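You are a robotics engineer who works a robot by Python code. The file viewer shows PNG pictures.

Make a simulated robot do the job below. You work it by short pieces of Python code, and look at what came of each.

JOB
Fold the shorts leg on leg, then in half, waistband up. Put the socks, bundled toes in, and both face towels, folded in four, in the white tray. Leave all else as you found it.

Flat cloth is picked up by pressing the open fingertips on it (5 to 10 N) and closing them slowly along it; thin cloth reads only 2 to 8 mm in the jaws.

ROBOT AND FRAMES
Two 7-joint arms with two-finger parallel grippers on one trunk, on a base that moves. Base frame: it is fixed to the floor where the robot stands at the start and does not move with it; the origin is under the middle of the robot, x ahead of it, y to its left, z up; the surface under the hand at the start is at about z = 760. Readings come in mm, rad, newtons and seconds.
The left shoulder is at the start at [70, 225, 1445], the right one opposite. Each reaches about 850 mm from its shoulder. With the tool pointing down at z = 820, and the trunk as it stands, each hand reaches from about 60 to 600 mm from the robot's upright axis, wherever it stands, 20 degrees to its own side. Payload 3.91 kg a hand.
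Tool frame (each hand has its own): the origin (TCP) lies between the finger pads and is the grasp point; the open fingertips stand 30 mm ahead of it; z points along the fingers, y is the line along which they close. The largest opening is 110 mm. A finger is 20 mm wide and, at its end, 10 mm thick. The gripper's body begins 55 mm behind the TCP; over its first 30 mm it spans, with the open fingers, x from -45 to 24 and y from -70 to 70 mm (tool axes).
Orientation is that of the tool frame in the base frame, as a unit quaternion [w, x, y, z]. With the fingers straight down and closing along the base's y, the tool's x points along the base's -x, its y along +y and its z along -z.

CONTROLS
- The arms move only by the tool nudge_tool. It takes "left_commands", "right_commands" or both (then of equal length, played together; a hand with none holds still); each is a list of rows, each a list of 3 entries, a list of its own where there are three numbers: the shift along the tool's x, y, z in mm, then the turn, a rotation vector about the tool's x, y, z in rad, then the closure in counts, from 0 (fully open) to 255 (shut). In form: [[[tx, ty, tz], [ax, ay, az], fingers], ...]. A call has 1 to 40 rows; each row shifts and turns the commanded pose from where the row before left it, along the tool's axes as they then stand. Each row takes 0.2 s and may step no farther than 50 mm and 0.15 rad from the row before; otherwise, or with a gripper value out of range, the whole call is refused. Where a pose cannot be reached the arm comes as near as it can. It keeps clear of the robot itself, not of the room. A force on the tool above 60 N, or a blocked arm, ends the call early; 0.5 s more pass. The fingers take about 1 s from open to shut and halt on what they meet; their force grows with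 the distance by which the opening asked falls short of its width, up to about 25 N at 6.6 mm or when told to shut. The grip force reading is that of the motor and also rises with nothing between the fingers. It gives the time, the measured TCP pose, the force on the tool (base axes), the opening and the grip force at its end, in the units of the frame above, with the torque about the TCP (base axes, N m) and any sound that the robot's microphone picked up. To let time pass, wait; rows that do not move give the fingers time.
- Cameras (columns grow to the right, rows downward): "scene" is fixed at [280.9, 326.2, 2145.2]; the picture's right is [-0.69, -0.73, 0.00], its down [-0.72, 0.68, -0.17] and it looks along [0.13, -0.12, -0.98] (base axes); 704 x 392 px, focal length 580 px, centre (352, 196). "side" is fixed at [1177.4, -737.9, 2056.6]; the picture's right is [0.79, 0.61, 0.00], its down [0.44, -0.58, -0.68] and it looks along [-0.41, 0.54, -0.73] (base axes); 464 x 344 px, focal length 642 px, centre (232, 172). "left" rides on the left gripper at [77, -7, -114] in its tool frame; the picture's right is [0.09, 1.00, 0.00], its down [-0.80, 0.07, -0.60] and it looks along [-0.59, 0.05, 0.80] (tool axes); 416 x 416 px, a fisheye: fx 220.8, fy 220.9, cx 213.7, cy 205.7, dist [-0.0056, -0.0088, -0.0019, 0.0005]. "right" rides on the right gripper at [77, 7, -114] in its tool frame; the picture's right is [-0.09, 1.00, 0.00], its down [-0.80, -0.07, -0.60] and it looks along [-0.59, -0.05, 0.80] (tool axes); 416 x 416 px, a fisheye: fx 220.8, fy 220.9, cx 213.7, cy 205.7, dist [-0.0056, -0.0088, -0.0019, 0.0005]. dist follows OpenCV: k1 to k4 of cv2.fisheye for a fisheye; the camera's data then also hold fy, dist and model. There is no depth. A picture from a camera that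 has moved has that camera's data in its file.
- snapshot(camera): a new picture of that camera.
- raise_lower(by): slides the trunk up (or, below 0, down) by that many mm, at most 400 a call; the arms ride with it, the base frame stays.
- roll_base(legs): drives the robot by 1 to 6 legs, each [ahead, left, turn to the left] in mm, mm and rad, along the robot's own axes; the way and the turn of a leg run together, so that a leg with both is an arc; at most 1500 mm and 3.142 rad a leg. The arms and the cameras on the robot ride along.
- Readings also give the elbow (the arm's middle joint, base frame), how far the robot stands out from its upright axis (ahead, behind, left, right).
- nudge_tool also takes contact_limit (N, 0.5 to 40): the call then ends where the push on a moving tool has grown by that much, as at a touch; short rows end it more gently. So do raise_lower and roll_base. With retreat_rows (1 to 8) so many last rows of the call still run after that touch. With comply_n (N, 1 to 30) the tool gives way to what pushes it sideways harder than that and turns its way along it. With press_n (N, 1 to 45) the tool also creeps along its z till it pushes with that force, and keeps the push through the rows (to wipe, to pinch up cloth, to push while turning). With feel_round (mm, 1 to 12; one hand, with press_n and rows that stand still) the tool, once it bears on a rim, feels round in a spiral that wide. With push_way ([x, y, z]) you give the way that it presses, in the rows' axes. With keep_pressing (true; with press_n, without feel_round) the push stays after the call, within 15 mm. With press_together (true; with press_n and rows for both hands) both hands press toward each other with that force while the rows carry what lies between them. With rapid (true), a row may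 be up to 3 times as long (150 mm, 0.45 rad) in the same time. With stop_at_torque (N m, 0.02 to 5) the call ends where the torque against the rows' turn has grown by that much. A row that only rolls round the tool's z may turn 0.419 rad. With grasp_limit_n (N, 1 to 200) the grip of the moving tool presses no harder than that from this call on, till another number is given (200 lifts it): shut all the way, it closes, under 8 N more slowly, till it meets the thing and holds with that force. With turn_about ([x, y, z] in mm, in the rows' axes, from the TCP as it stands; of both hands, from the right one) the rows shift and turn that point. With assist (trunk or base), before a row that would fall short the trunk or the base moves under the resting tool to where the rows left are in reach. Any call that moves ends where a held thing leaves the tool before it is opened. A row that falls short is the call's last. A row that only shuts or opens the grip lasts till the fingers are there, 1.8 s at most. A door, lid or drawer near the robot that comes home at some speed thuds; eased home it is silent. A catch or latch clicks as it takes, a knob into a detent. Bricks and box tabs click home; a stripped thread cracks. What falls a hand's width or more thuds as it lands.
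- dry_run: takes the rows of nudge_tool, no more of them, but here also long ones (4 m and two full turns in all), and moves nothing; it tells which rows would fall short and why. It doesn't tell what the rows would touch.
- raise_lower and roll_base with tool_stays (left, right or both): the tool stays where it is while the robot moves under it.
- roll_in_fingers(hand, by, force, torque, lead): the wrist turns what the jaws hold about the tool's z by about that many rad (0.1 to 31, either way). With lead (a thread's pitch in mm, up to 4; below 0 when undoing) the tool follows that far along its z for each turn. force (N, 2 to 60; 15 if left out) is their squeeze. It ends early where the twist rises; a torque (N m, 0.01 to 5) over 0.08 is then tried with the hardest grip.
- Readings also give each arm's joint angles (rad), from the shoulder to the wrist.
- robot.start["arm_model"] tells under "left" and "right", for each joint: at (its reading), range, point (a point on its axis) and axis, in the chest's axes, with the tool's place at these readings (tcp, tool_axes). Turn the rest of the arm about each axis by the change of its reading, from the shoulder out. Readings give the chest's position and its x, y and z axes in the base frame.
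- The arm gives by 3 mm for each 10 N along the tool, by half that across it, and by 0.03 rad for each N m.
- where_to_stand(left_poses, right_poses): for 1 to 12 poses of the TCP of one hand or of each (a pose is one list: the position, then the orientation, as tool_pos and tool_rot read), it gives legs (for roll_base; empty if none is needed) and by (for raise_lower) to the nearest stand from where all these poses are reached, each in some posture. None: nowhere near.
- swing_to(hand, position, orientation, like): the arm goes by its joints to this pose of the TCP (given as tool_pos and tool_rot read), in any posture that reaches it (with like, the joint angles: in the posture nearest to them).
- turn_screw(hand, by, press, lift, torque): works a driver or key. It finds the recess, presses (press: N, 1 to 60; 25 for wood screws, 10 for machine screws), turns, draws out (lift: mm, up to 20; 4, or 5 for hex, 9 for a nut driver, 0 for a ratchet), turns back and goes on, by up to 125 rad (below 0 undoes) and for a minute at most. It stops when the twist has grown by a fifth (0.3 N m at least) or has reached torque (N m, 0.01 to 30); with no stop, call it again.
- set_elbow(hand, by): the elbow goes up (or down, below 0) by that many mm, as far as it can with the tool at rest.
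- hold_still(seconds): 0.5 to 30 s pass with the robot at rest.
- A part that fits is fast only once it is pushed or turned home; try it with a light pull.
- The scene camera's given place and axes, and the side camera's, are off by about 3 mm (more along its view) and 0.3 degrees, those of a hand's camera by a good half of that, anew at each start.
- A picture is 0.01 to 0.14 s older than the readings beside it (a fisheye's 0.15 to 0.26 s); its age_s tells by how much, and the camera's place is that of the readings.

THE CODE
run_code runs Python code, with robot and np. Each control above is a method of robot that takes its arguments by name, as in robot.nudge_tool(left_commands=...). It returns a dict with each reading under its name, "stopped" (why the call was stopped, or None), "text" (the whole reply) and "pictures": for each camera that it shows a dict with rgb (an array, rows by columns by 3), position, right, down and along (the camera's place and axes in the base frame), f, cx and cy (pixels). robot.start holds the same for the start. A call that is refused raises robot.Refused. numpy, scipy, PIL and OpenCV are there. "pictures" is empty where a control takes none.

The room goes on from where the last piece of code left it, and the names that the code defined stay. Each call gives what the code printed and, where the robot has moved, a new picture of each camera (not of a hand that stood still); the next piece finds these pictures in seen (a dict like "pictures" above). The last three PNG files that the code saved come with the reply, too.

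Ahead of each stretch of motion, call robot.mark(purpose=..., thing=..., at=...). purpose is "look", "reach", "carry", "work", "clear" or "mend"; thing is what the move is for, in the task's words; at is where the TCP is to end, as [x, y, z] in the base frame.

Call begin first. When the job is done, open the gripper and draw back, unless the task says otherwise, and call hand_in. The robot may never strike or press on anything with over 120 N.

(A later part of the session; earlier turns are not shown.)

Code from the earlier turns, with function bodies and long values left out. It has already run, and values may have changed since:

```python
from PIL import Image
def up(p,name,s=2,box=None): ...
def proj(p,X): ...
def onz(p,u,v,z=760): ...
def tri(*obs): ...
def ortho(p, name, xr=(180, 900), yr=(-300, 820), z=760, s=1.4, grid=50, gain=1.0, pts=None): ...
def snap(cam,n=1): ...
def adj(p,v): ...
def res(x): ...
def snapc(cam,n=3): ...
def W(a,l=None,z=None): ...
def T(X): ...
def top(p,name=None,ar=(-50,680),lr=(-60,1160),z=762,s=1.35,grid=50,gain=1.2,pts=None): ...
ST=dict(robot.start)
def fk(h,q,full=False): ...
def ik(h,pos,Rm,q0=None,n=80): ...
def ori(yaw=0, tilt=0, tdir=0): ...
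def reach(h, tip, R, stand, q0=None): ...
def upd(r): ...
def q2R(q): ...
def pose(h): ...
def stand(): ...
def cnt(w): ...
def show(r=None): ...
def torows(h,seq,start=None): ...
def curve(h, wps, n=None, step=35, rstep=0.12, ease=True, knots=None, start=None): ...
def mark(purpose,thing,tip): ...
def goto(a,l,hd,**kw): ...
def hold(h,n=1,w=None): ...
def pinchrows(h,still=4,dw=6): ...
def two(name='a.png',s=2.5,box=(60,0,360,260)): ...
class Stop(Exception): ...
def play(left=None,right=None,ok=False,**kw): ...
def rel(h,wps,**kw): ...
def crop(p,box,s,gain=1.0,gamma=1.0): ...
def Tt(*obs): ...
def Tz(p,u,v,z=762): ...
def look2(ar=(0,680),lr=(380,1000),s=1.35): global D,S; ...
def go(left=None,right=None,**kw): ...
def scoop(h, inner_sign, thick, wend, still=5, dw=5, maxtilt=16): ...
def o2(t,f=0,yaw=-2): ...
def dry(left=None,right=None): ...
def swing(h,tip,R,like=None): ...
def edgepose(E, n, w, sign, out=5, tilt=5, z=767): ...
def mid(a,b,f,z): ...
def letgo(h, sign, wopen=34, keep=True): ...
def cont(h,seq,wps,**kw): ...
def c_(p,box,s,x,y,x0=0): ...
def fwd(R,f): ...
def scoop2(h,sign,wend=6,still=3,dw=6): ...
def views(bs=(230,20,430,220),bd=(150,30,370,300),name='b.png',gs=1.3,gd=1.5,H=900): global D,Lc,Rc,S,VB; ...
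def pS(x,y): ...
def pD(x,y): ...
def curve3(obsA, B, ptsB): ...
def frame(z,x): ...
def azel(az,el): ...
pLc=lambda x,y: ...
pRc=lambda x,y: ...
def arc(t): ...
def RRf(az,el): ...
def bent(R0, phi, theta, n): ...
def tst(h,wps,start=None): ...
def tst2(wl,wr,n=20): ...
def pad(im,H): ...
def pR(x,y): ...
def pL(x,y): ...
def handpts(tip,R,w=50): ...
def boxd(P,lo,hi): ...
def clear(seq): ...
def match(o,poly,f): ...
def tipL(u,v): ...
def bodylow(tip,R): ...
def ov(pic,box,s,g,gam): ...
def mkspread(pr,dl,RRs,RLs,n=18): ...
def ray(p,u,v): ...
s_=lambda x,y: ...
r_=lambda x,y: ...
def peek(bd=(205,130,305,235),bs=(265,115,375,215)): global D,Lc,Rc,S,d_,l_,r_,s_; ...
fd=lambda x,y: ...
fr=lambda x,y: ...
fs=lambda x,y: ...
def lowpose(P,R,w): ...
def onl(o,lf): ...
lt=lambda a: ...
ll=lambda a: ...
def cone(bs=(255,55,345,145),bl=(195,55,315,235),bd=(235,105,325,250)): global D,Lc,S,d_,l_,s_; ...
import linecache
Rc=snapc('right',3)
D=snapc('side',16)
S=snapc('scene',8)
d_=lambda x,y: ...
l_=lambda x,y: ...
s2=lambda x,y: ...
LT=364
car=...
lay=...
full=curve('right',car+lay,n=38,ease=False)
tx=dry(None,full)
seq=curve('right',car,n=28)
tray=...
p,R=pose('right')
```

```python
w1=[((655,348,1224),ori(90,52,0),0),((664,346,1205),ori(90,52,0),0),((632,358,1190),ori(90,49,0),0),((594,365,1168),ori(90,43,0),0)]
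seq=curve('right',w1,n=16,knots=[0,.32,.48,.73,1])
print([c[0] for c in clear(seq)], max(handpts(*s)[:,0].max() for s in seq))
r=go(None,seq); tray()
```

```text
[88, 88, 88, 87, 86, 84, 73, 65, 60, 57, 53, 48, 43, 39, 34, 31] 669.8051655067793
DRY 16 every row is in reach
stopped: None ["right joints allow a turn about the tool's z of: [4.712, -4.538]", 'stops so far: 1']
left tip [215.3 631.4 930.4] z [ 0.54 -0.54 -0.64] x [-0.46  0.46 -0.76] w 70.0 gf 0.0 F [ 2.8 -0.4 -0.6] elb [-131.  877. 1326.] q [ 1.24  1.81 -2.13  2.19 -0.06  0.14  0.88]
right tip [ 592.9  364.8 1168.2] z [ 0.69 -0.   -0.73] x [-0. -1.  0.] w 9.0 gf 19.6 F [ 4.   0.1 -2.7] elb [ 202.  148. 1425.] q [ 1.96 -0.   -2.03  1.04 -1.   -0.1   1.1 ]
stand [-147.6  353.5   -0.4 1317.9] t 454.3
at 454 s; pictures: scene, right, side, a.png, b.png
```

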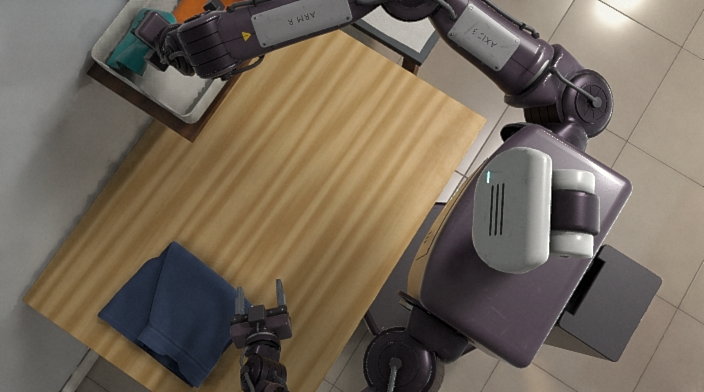

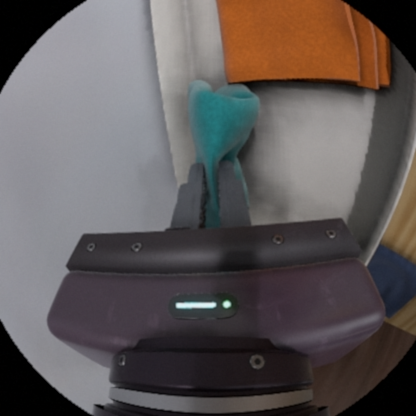

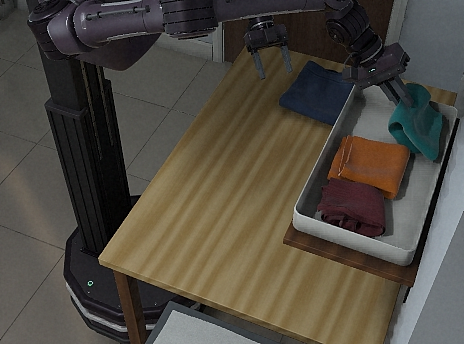

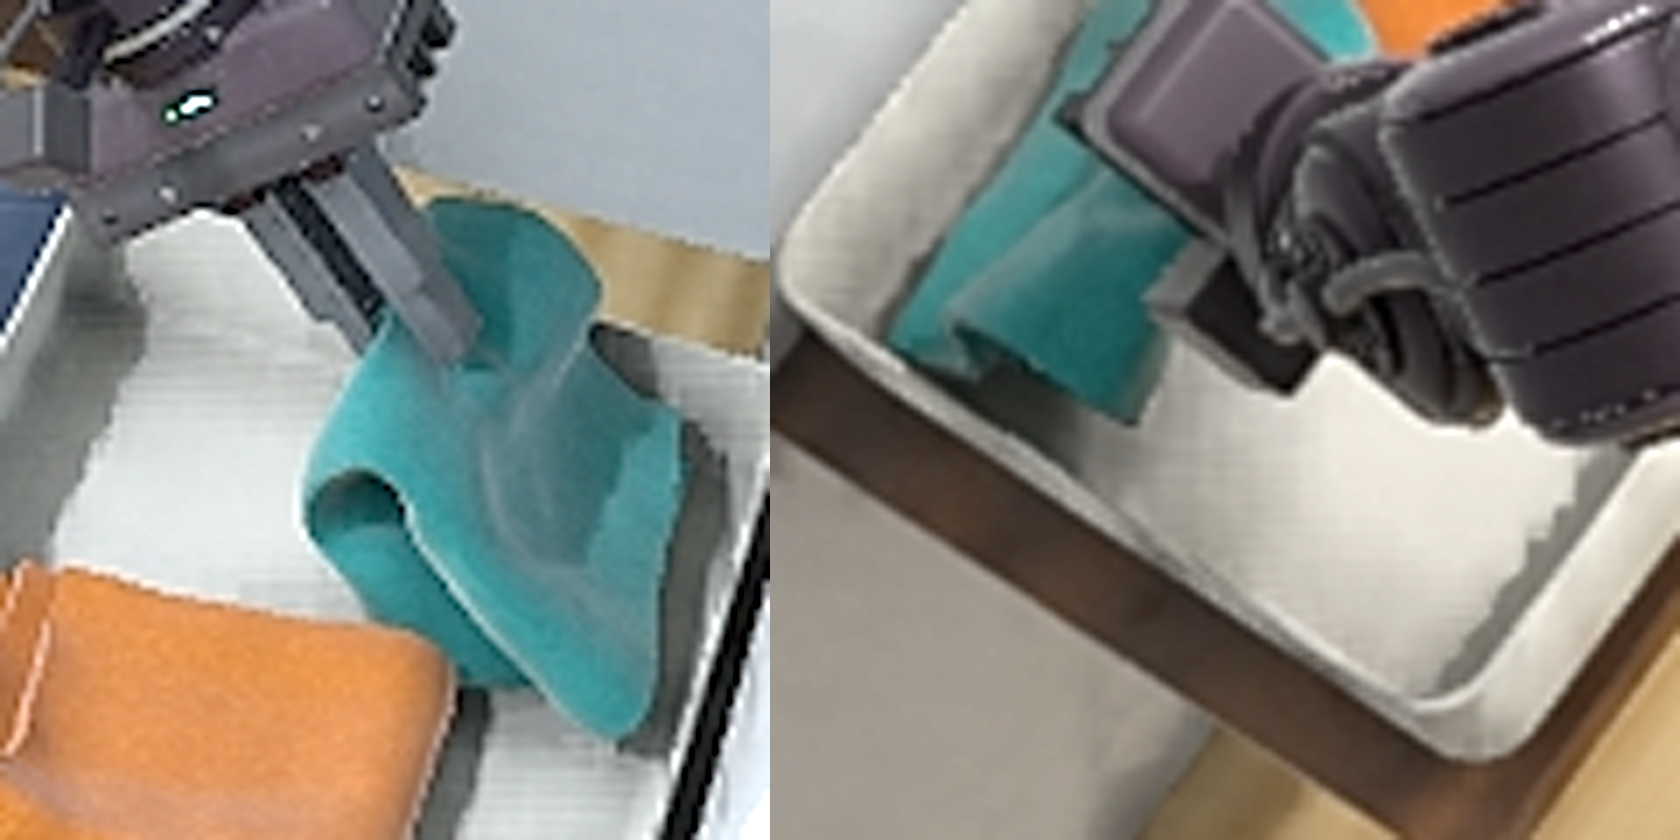

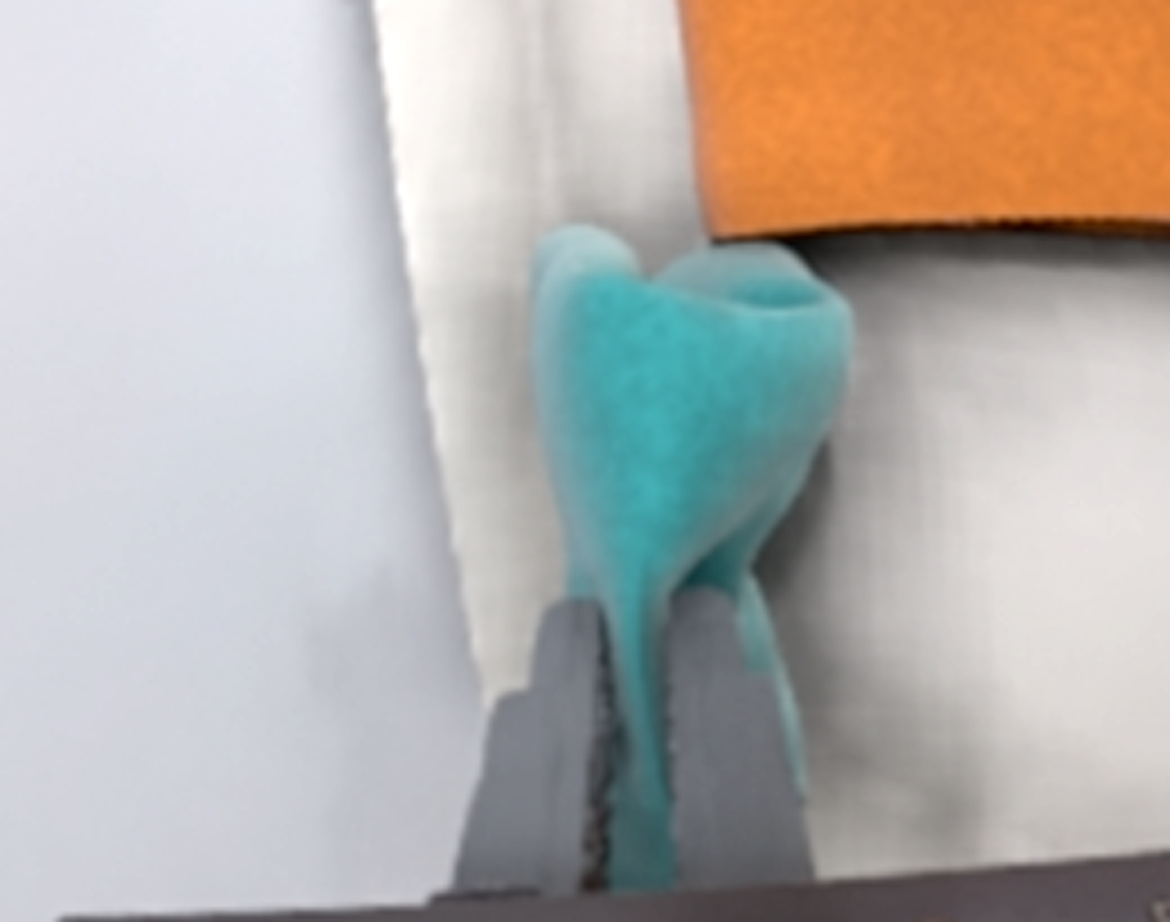

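```python
print('A foot',Tz(*d_(505,688),1085),'B foot',Tz(*d_(625,738),1095),Tz(*d_(625,738),1105),'B1 corner',Tz(*s_(888,345),1095),Tt(s_(888,345),d_(680,408)))
w2=[((556,365,1143),ori(90,35,0),0),((540,365,1122),ori(90,30,0),0),((540,365,1106),ori(90,27,0),0)]
seq=curve('right',w2,n=10,knots=[0,.48,.78,1])
print([c[0] for c in clear(seq)])
def rimgap(seq):
    out=[]
    for p,R,w in seq:
        M=R.as_matrix(); w=max(w,9); P=np.array([(0,w/2+10,0),(0,w/2+10,-20),(0,w/2+15,-21),(0,w/2+17,-70),(0,70,-85),(0,70,-115)])@M.T+p
        Q=np.vstack([np.linspace(P[i],P[i+1],20) for i in range(len(P)-1)])
        da=np.maximum(np.maximum(464-Q[:,0],Q[:,0]-473),0); dz=np.maximum(Q[:,2]-1130,0)
        out.append((int(np.hypot(da,dz).min()),int(Q[:,2].min()-1082)))
    return out
print(rimgap(seq))
r=go(None,seq); tray()
```

```text
A foot [ 641.3  321.  1085. ] B foot [ 678.6  304.  1095. ] [ 678.4  293.5 1105. ] B1 corner [ 675.6  432.9 1095. ] (array([ 664.9,  434.7, 1112.9]), [0.0, 0.0])
[28, 24, 19, 12, 6, 0, 0, 0, 0, 0]
[(51, 73), (50, 69), (47, 64), (45, 58), (44, 51), (42, 43), (35, 35), (32, 28), (27, 22), (23, 17)]
DRY 10 every row is in reach
stopped: None ["right joints allow a turn about the tool's z of: [2.443, -4.538]", 'stops so far: 1']
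left tip [214.9 631.4 930.4] z [ 0.54 -0.54 -0.64] x [-0.46  0.46 -0.76] w 70.0 gf 0.1 F [ 3.2 -0.3 -0.6] elb [-130.  877. 1326.] q [ 1.24  1.81 -2.13  2.19 -0.06  0.14  0.88]
right tip [ 539.   365.7 1108.4] z [ 0.45  0.01 -0.89] x [ 0. -1. -0.] w 8.6 gf 18.8 F [1.9 0.1 2.8] elb [ 207.  154. 1409.] q [ 1.91 -0.02 -2.01  1.01 -1.12  0.11  1.08]
stand [-147.6  353.5   -0.4 1318.8] t 456.8
at 457 s; pictures: scene, right, side, a.png, b.png
```

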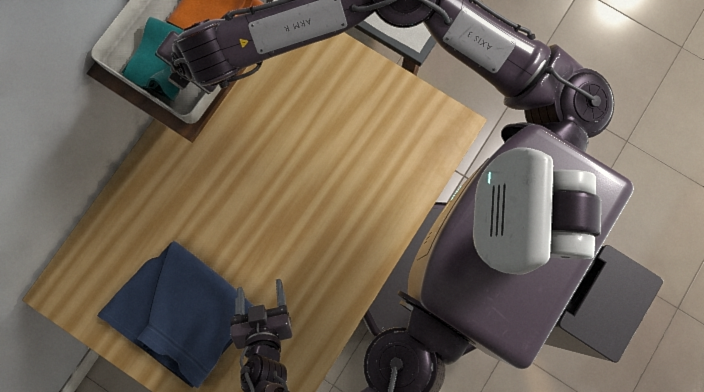

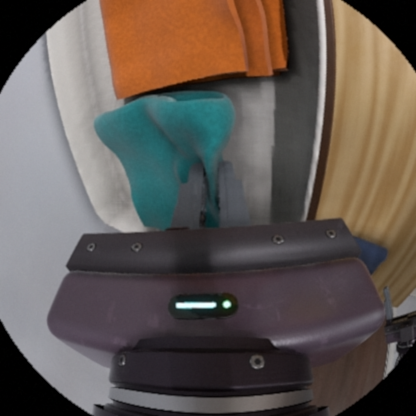

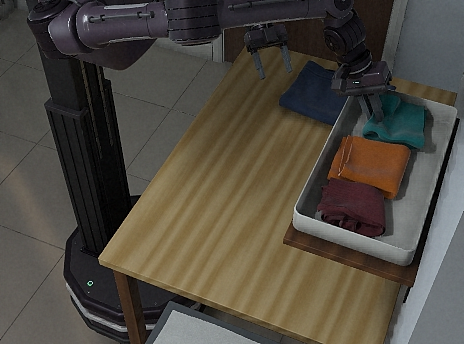

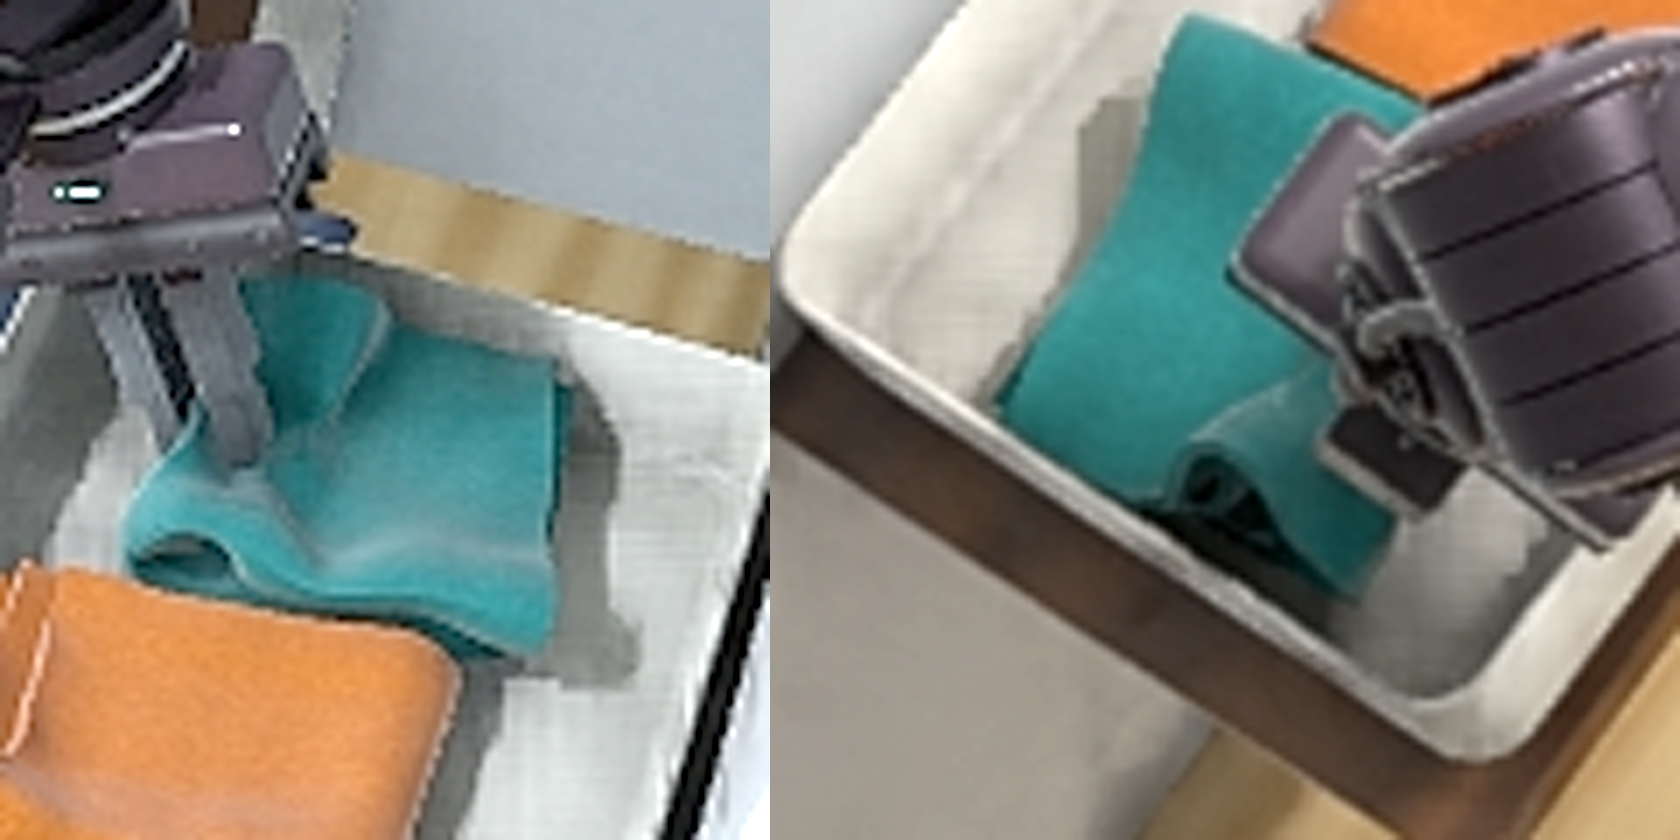

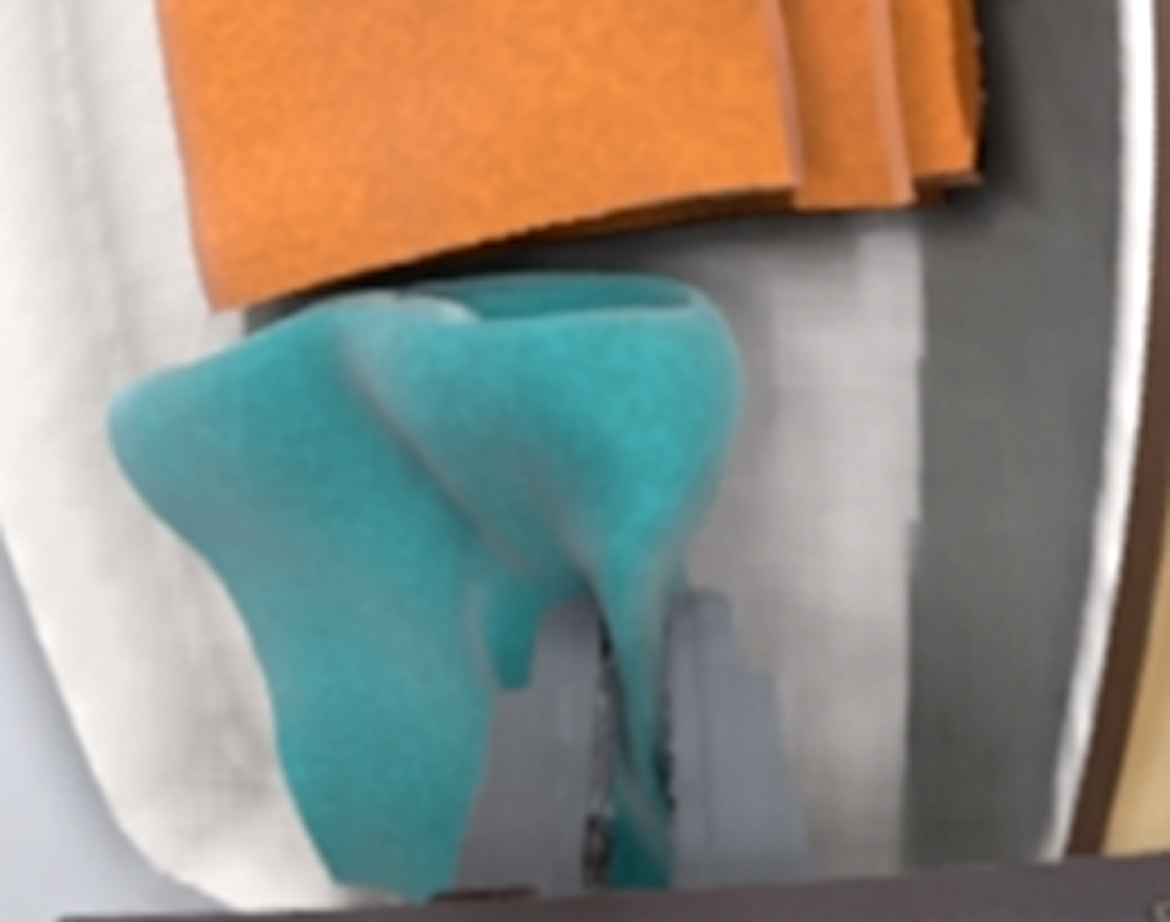

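```python
p,R=pose('right'); F=p-R.as_matrix()[:,1]*4.3
seq=[]
for w,ln,dz in ((15,25,0),(22,22,1),(29,18,2),(36,14,3),(42,11,5),(44,9,7)):
    R2=ori(90,ln,0); seq.append((F+[0,0,dz]+R2.as_matrix()[:,1]*w/2,R2,w))
print(rimgap(seq))
mark('clear','teal face towel',seq[-1][0])
r=go(None,seq); tray()
```

```text
[(23, 17), (19, 17), (16, 18), (12, 20), (8, 23), (7, 26)]
DRY 6 every row is in reach
stopped: None ["right joints allow a turn about the tool's z of: [0.349, -4.189]", 'stops so far: 1']
left tip [215.3 631.4 930.3] z [ 0.54 -0.54 -0.64] x [-0.46  0.46 -0.76] w 70.0 gf 0.1 F [2.8 1.  0.4] elb [-131.  877. 1326.] q [ 1.24  1.81 -2.13  2.19 -0.06  0.14  0.88]
right tip [ 521.9  365.5 1111.4] z [ 0.16 -0.   -0.99] x [-0. -1.  0.] w 44.4 gf 0.0 F [ 3.3  0.1 -1.2] elb [ 192.  231. 1404.] q [ 1.93 -0.3  -2.45  0.61 -1.09  0.86  1.04]
stand [-147.6  353.5   -0.4 1318.3] t 459.7
at 460 s; pictures: scene, right, side, a.png, b.png
```

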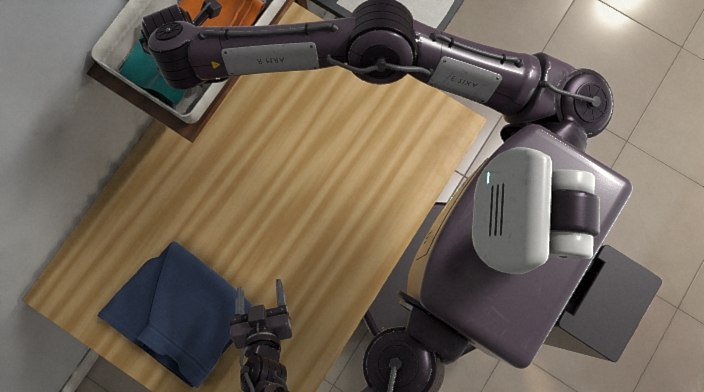

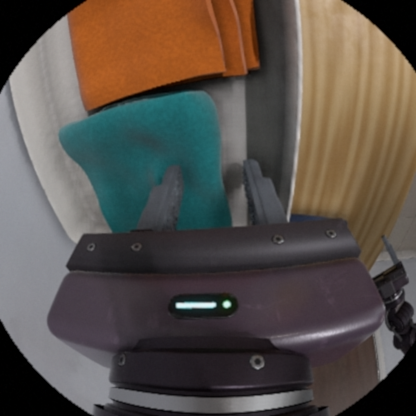

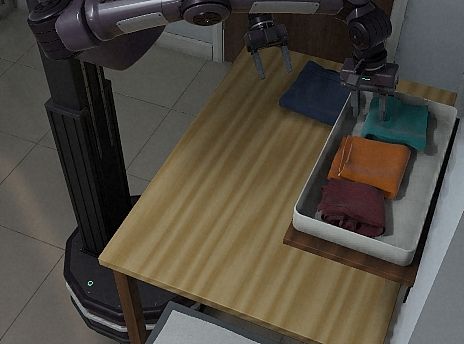

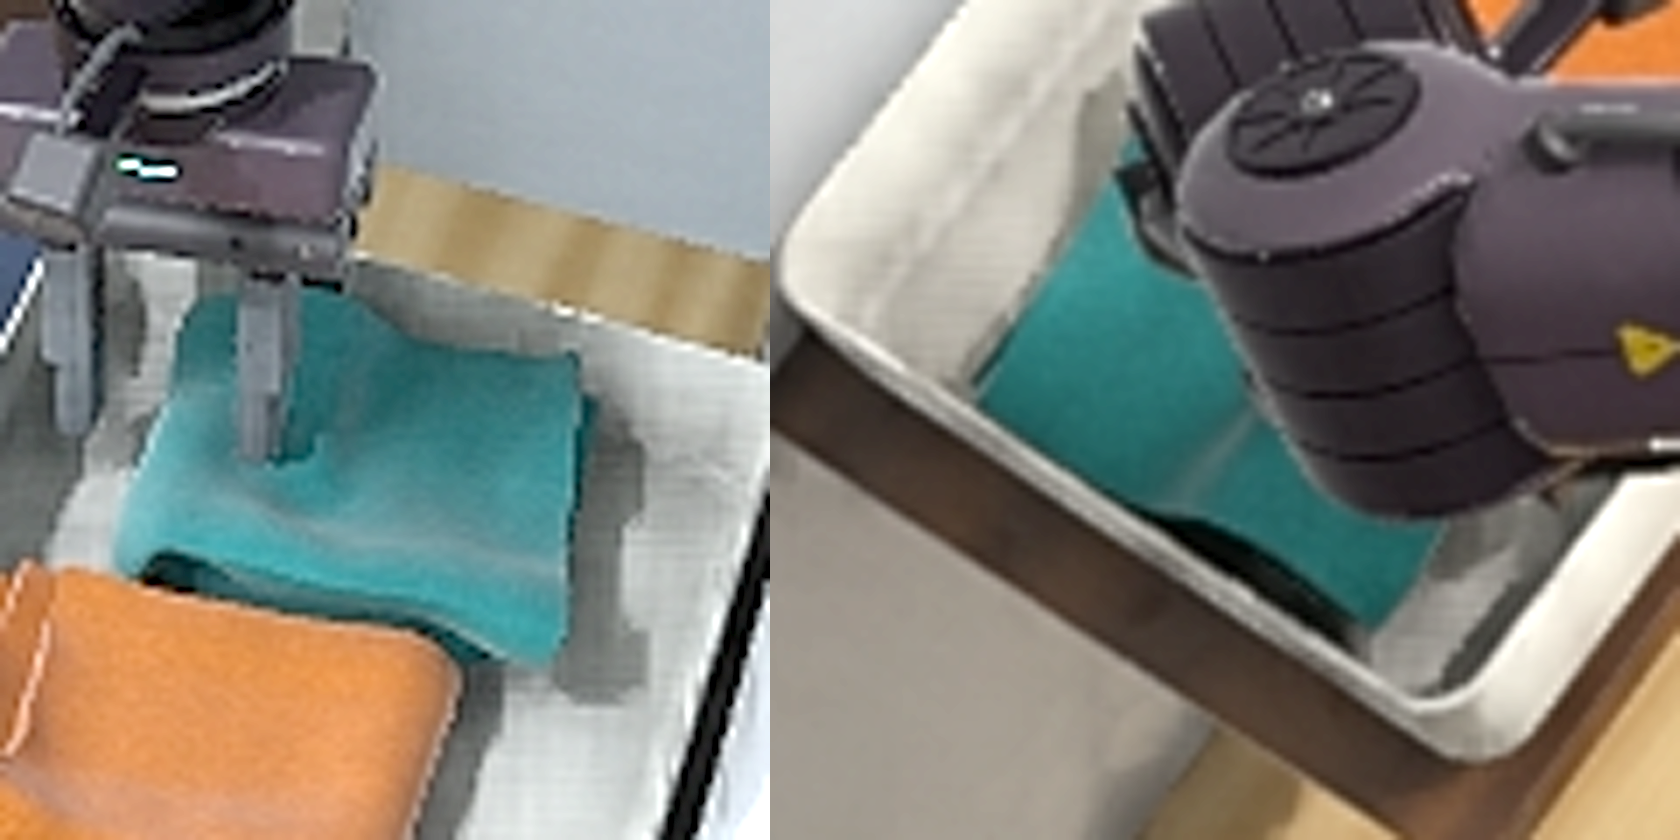

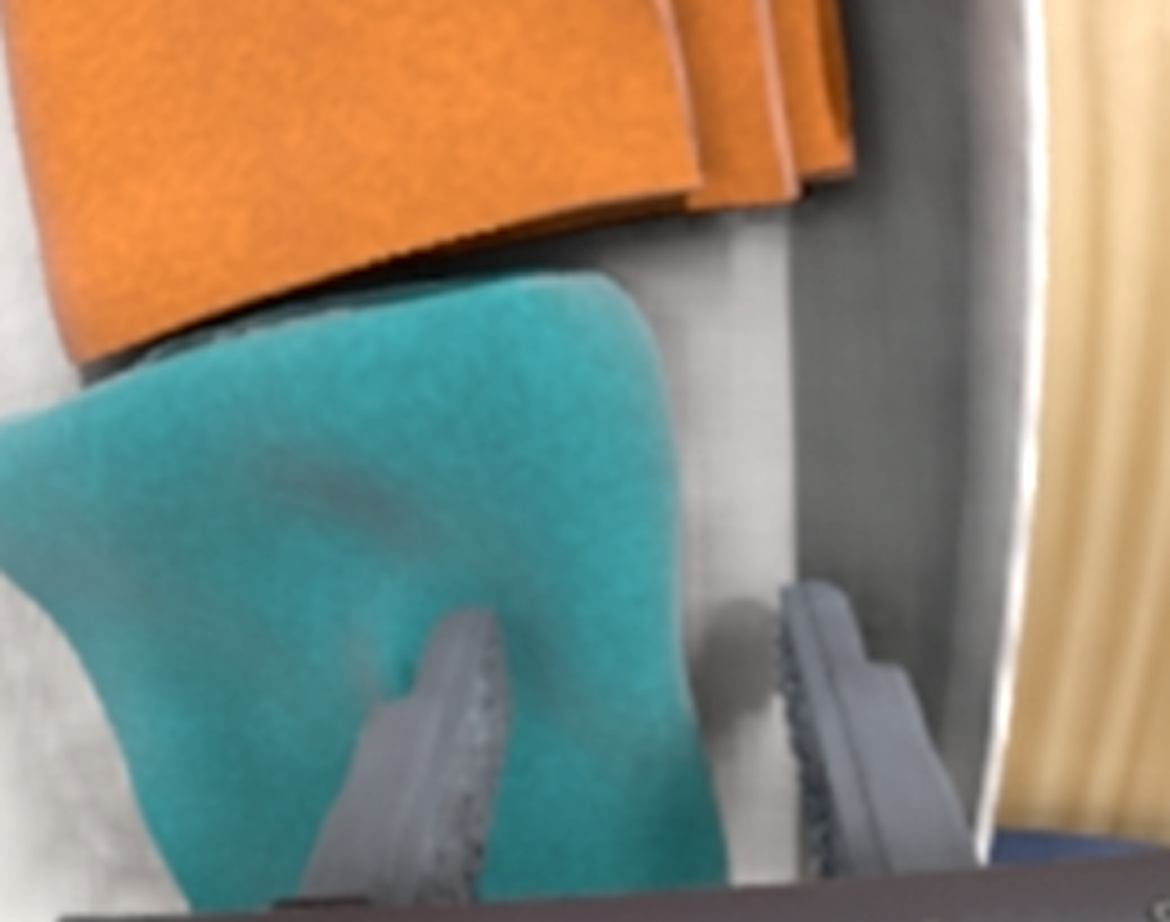

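```python
p,R=pose('right')
seq=curve('right',[(p+[0,0,32],ori(90,11,0),46),((505,355,1200),ori(90,24,0),70)],n=9,knots=[0,.4,1])
print(rimgap(seq))
mark('clear','teal face towel',seq[-1][0])
r=go(None,seq); tray()
Image.fromarray(np.hstack([crop(D,(345,80,445,170),9.5,1.9,0.75),crop(S,(105,5,205,115),7.78,1.5,.85)[:855]])).save('a.png')
Image.fromarray(crop(Rc,(40,20,290,235),4.5,1.4,0.85)).save('b.png')
```

```text
[(9, 30), (12, 37), (16, 47), (18, 57), (22, 66), (29, 76), (37, 85), (45, 93), (51, 99)]
DRY 9 every row is in reach
stopped: None ["right joints allow a turn about the tool's z of: [1.92, -4.538]", 'stops so far: 1']
left tip [215.1 631.3 930.3] z [ 0.54 -0.54 -0.65] x [-0.46  0.45 -0.76] w 70.0 gf 0.0 F [2.9 0.2 0. ] elb [-130.  876. 1326.] q [ 1.24  1.81 -2.13  2.19 -0.06  0.14  0.88]
right tip [ 504.6  354.1 1201.3] z [ 0.4  -0.01 -0.91] x [-0.01 -1.    0.  ] w 69.6 gf 0.1 F [ 1.5  0.1 -0.1] elb [ 170.  151. 1486.] q [ 2.2  -0.01 -2.13  1.14 -1.13  0.42  1.19]
stand [-147.6  353.5   -0.4 1318.3] t 462.5
at 463 s; pictures: scene, right, side, a.png, b.png
```

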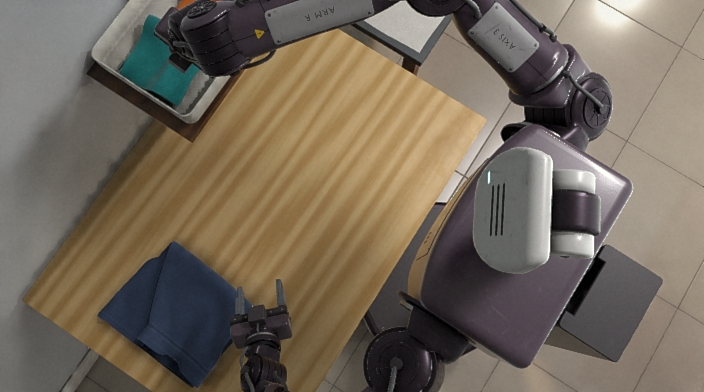

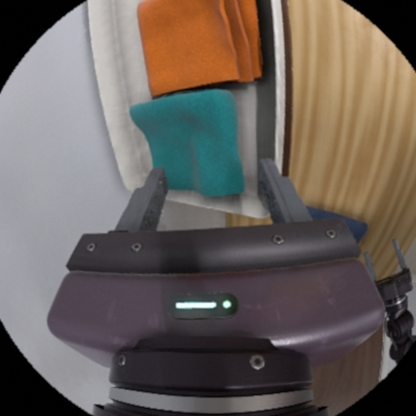

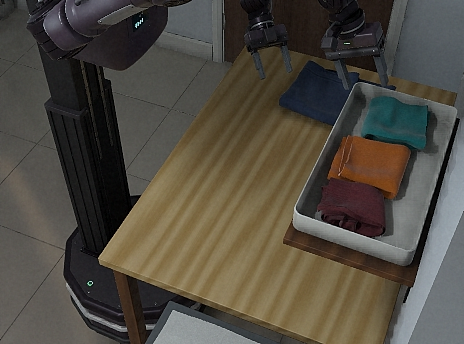

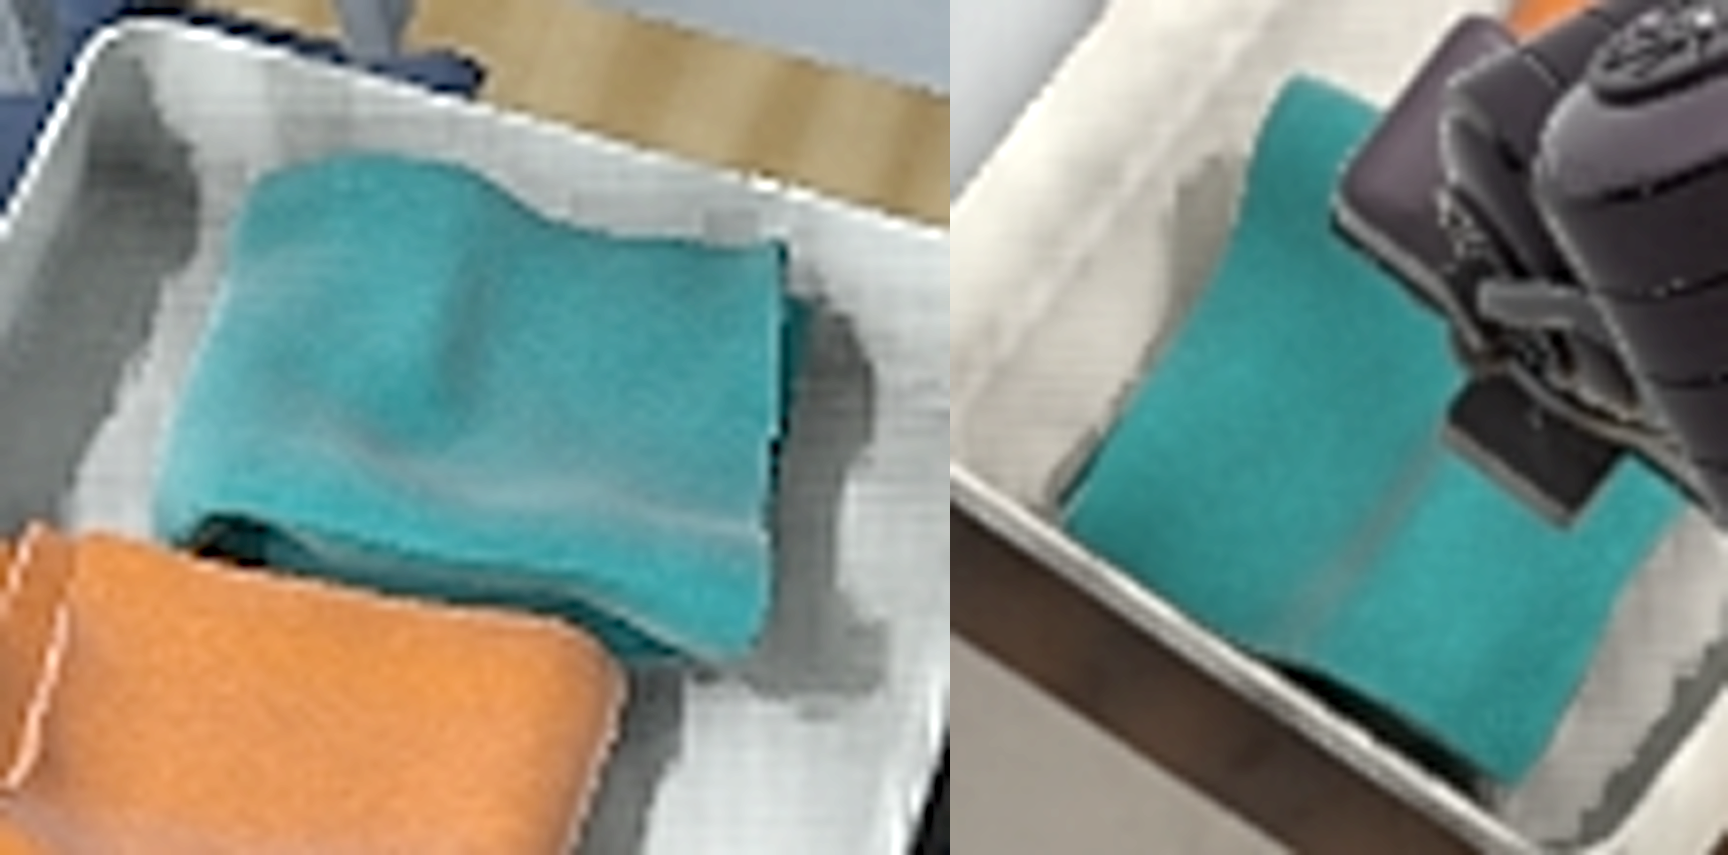

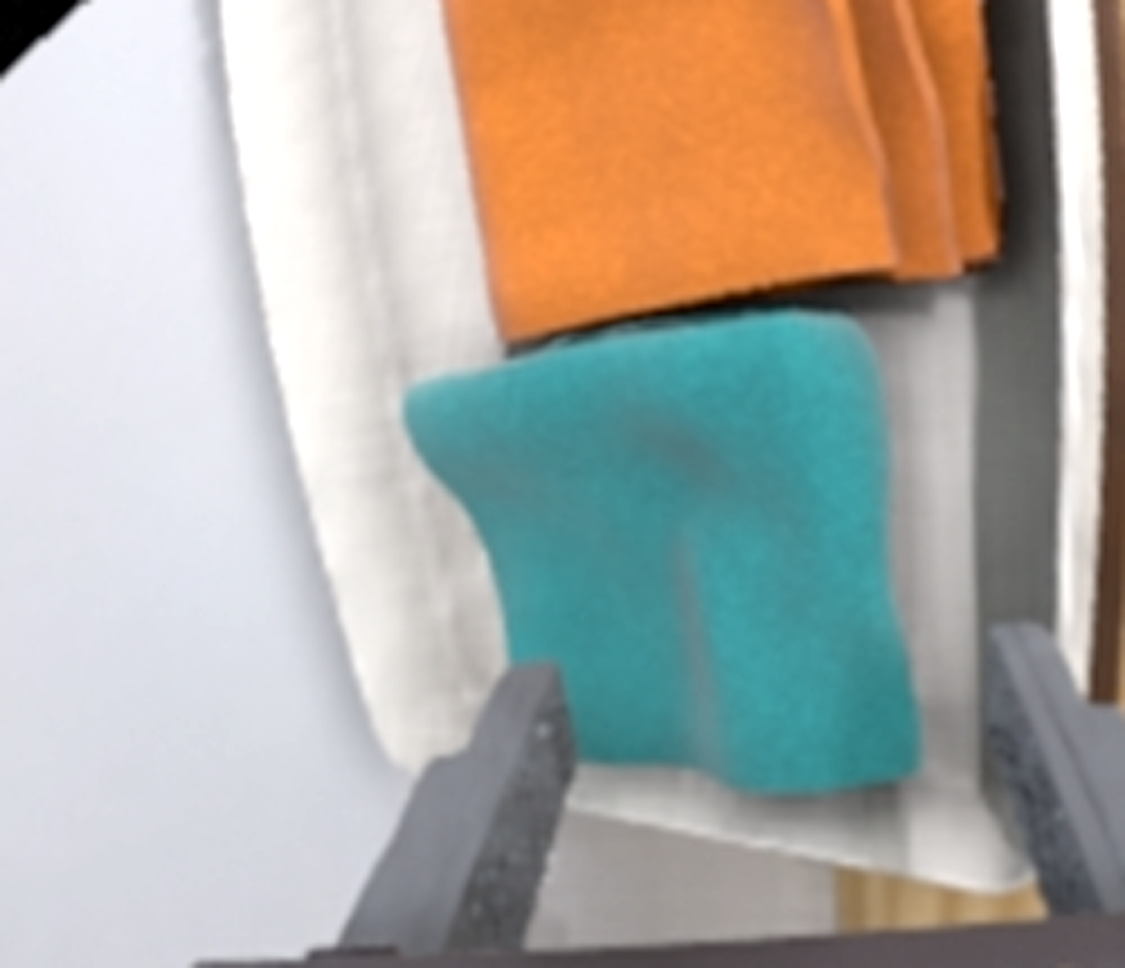

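```python
d_=lambda x,y:c_(D,(345,80),9.5,x,y); s_=lambda x,y:c_(S,(105,5),7.78,x,y,950); r_=lambda x,y:c_(Rc,(40,20),4.5,x,y)
print('top free corner',Tt(d_(778,243),s_(1062,525)))
print('upper tube end',Tt(d_(748,655),s_(1295,75),r_(410,395)))
print('nose free end',Tt(s_(1515,785),r_(918,768)),Tt(d_(255,185),r_(918,768)))
fe=[(918,770),(870,783),(800,792),(750,790),(715,775),(660,765),(580,762)]
for q in[(290,165),(370,152),(450,165),(520,205),(590,235),(700,240)]: print(q,match(d_(*q),fe,r_))
print('lower free corner',[tuple(map(float,Tz(*d_(808,305),z))) for z in(1085,1092)],'lower tube end',[tuple(map(float,Tz(*d_(700,665),z))) for z in(1085,1092)])
Image.fromarray(np.hstack([top(Rc,None,ar=(460,700),lr=(130,460),z=1100,s=2.9,grid=20,gain=1.2),top(D,None,ar=(460,700),lr=(130,460),z=1100,s=2.9,grid=20,gain=1.7)])).save('a.png')
Lc=snapc('left',4); Image.fromarray(crop(Lc,(0,0,416,416),2.2,1.5,.85)).save('b.png')
```

```text
top free corner (array([ 629.6,  435.7, 1122.2]), [0.3, 0.3])
upper tube end (array([ 654.2,  312.1, 1116.1]), [4.9, 1.4, 4.7])
nose free end (array([ 509.4,  427.9, 1108.1]), [1.9, 1.9]) (array([ 511.5,  429.9, 1104.4]), [1.4, 1.4])
(290, 165) (array([ 517.4,  431. , 1110.5]), 0.1)
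(370, 152) (array([ 534.7,  433.2, 1118.7]), 0.1)
(450, 165) (array([ 552.9,  438.6, 1116.8]), 0.0)
(520, 205) (array([ 569.5,  453. , 1098.8]), 0.0)
(590, 235) (array([ 587.1,  450.1, 1097.9]), 0.0)
(700, 240) (array([ 612.1,  442.3, 1111.3]), 0.1)
lower free corner [(639.2, 461.6, 1085.0), (639.4, 453.2, 1092.0)] lower tube end [(642.1, 332.0, 1085.0), (642.3, 324.5, 1092.0)]
at 463 s; pictures: a.png, b.png
```

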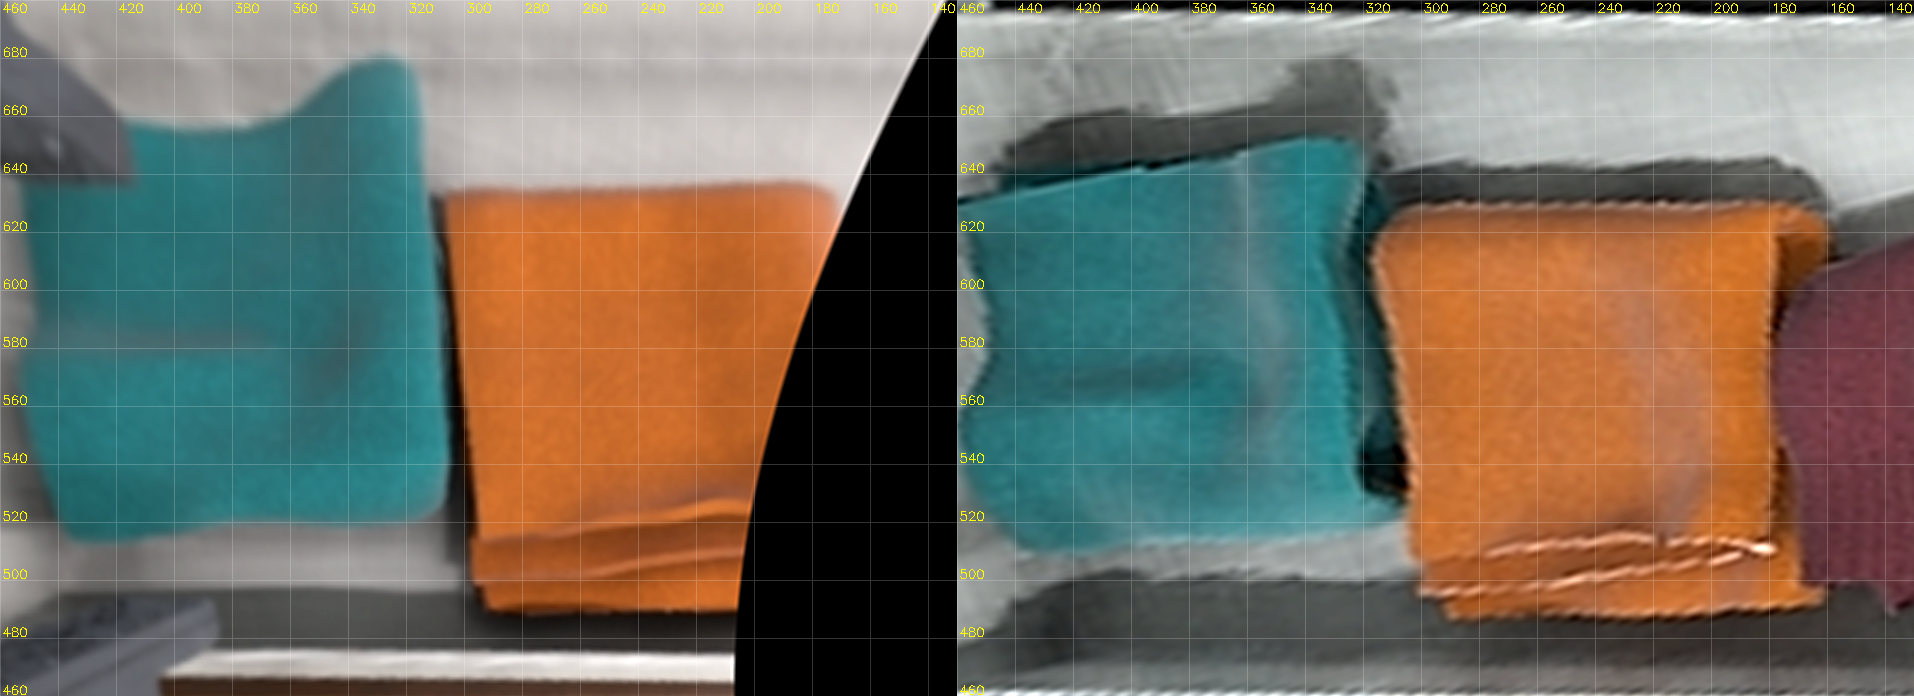

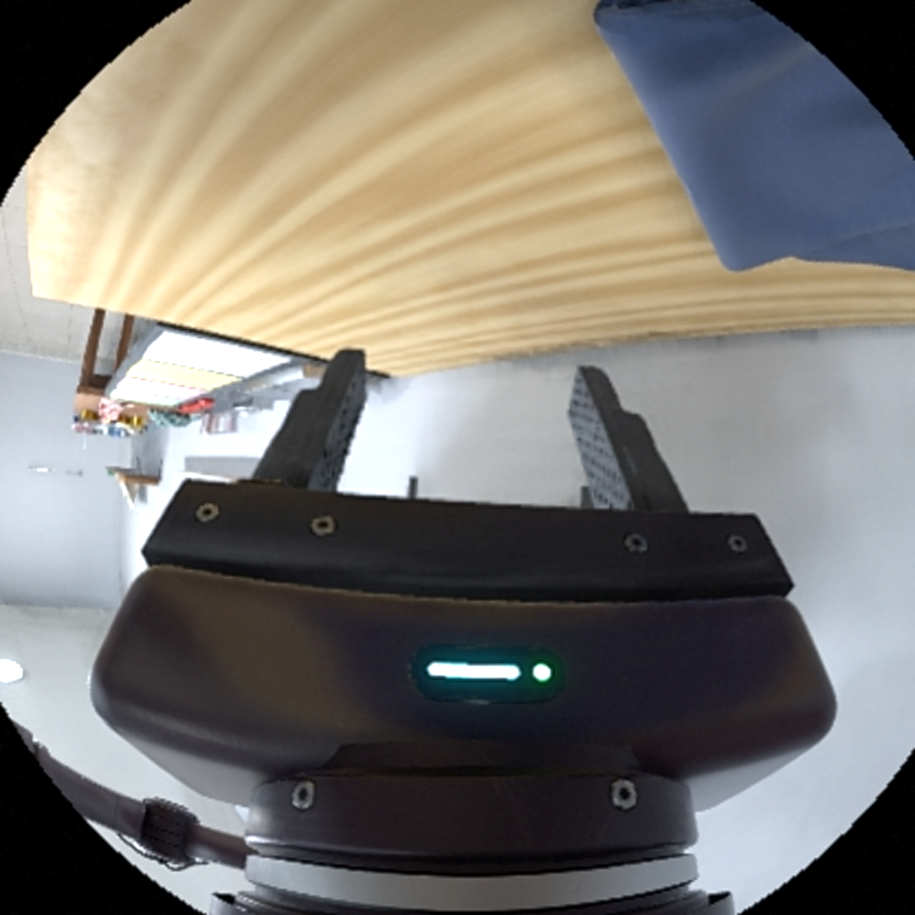

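```python
hp=[(408,400),(428,450),(468,505),(492,570),(505,650)]
for q in[(765,620),(768,560),(770,500),(775,430),(778,360)]: print(q,match(d_(*q),hp,r_))
for q in[(1255,130),(1235,230),(1200,300),(1150,390),(1110,450)]: print('S',q,match(s_(*q),hp,r_))
D=snapc('side',30); S=snapc('scene',20)
Image.fromarray(np.hstack([crop(D,(395,95,445,165),13,2.6,0.6),crop(S,(112,45,192,112),13.58,2.0,.6)[:910]])).save('a.png')
print(T(D['position']).round(),T(S['position']).round())
```

```text
(765, 620) (array([ 653.6,  315.8, 1120.1]), 1.7)
(768, 560) (array([ 649.4,  329.1, 1123.2]), 0.0)
(770, 500) (array([ 645.7,  359.1, 1113.5]), 0.0)
(775, 430) (array([ 641.9,  380.2, 1115.3]), 0.1)
(778, 360) (array([ 637.7,  396.2, 1121.5]), 0.1)
S (1255, 130) (array([ 653. ,  328.7, 1119.8]), 0.1)
S (1235, 230) (array([ 642.9,  351.9, 1117.5]), 0.1)
S (1200, 300) (array([ 638.9,  371.1, 1118.1]), 0.0)
S (1150, 390) (array([ 632.9,  396.6, 1124.8]), 1.5)
S (1110, 450) (array([ 648.4,  409.4, 1103.2]), 5.5)
[ 663. -706. 2054.] [  44.  541. 2146.]
at 463 s; pictures: a.png
```

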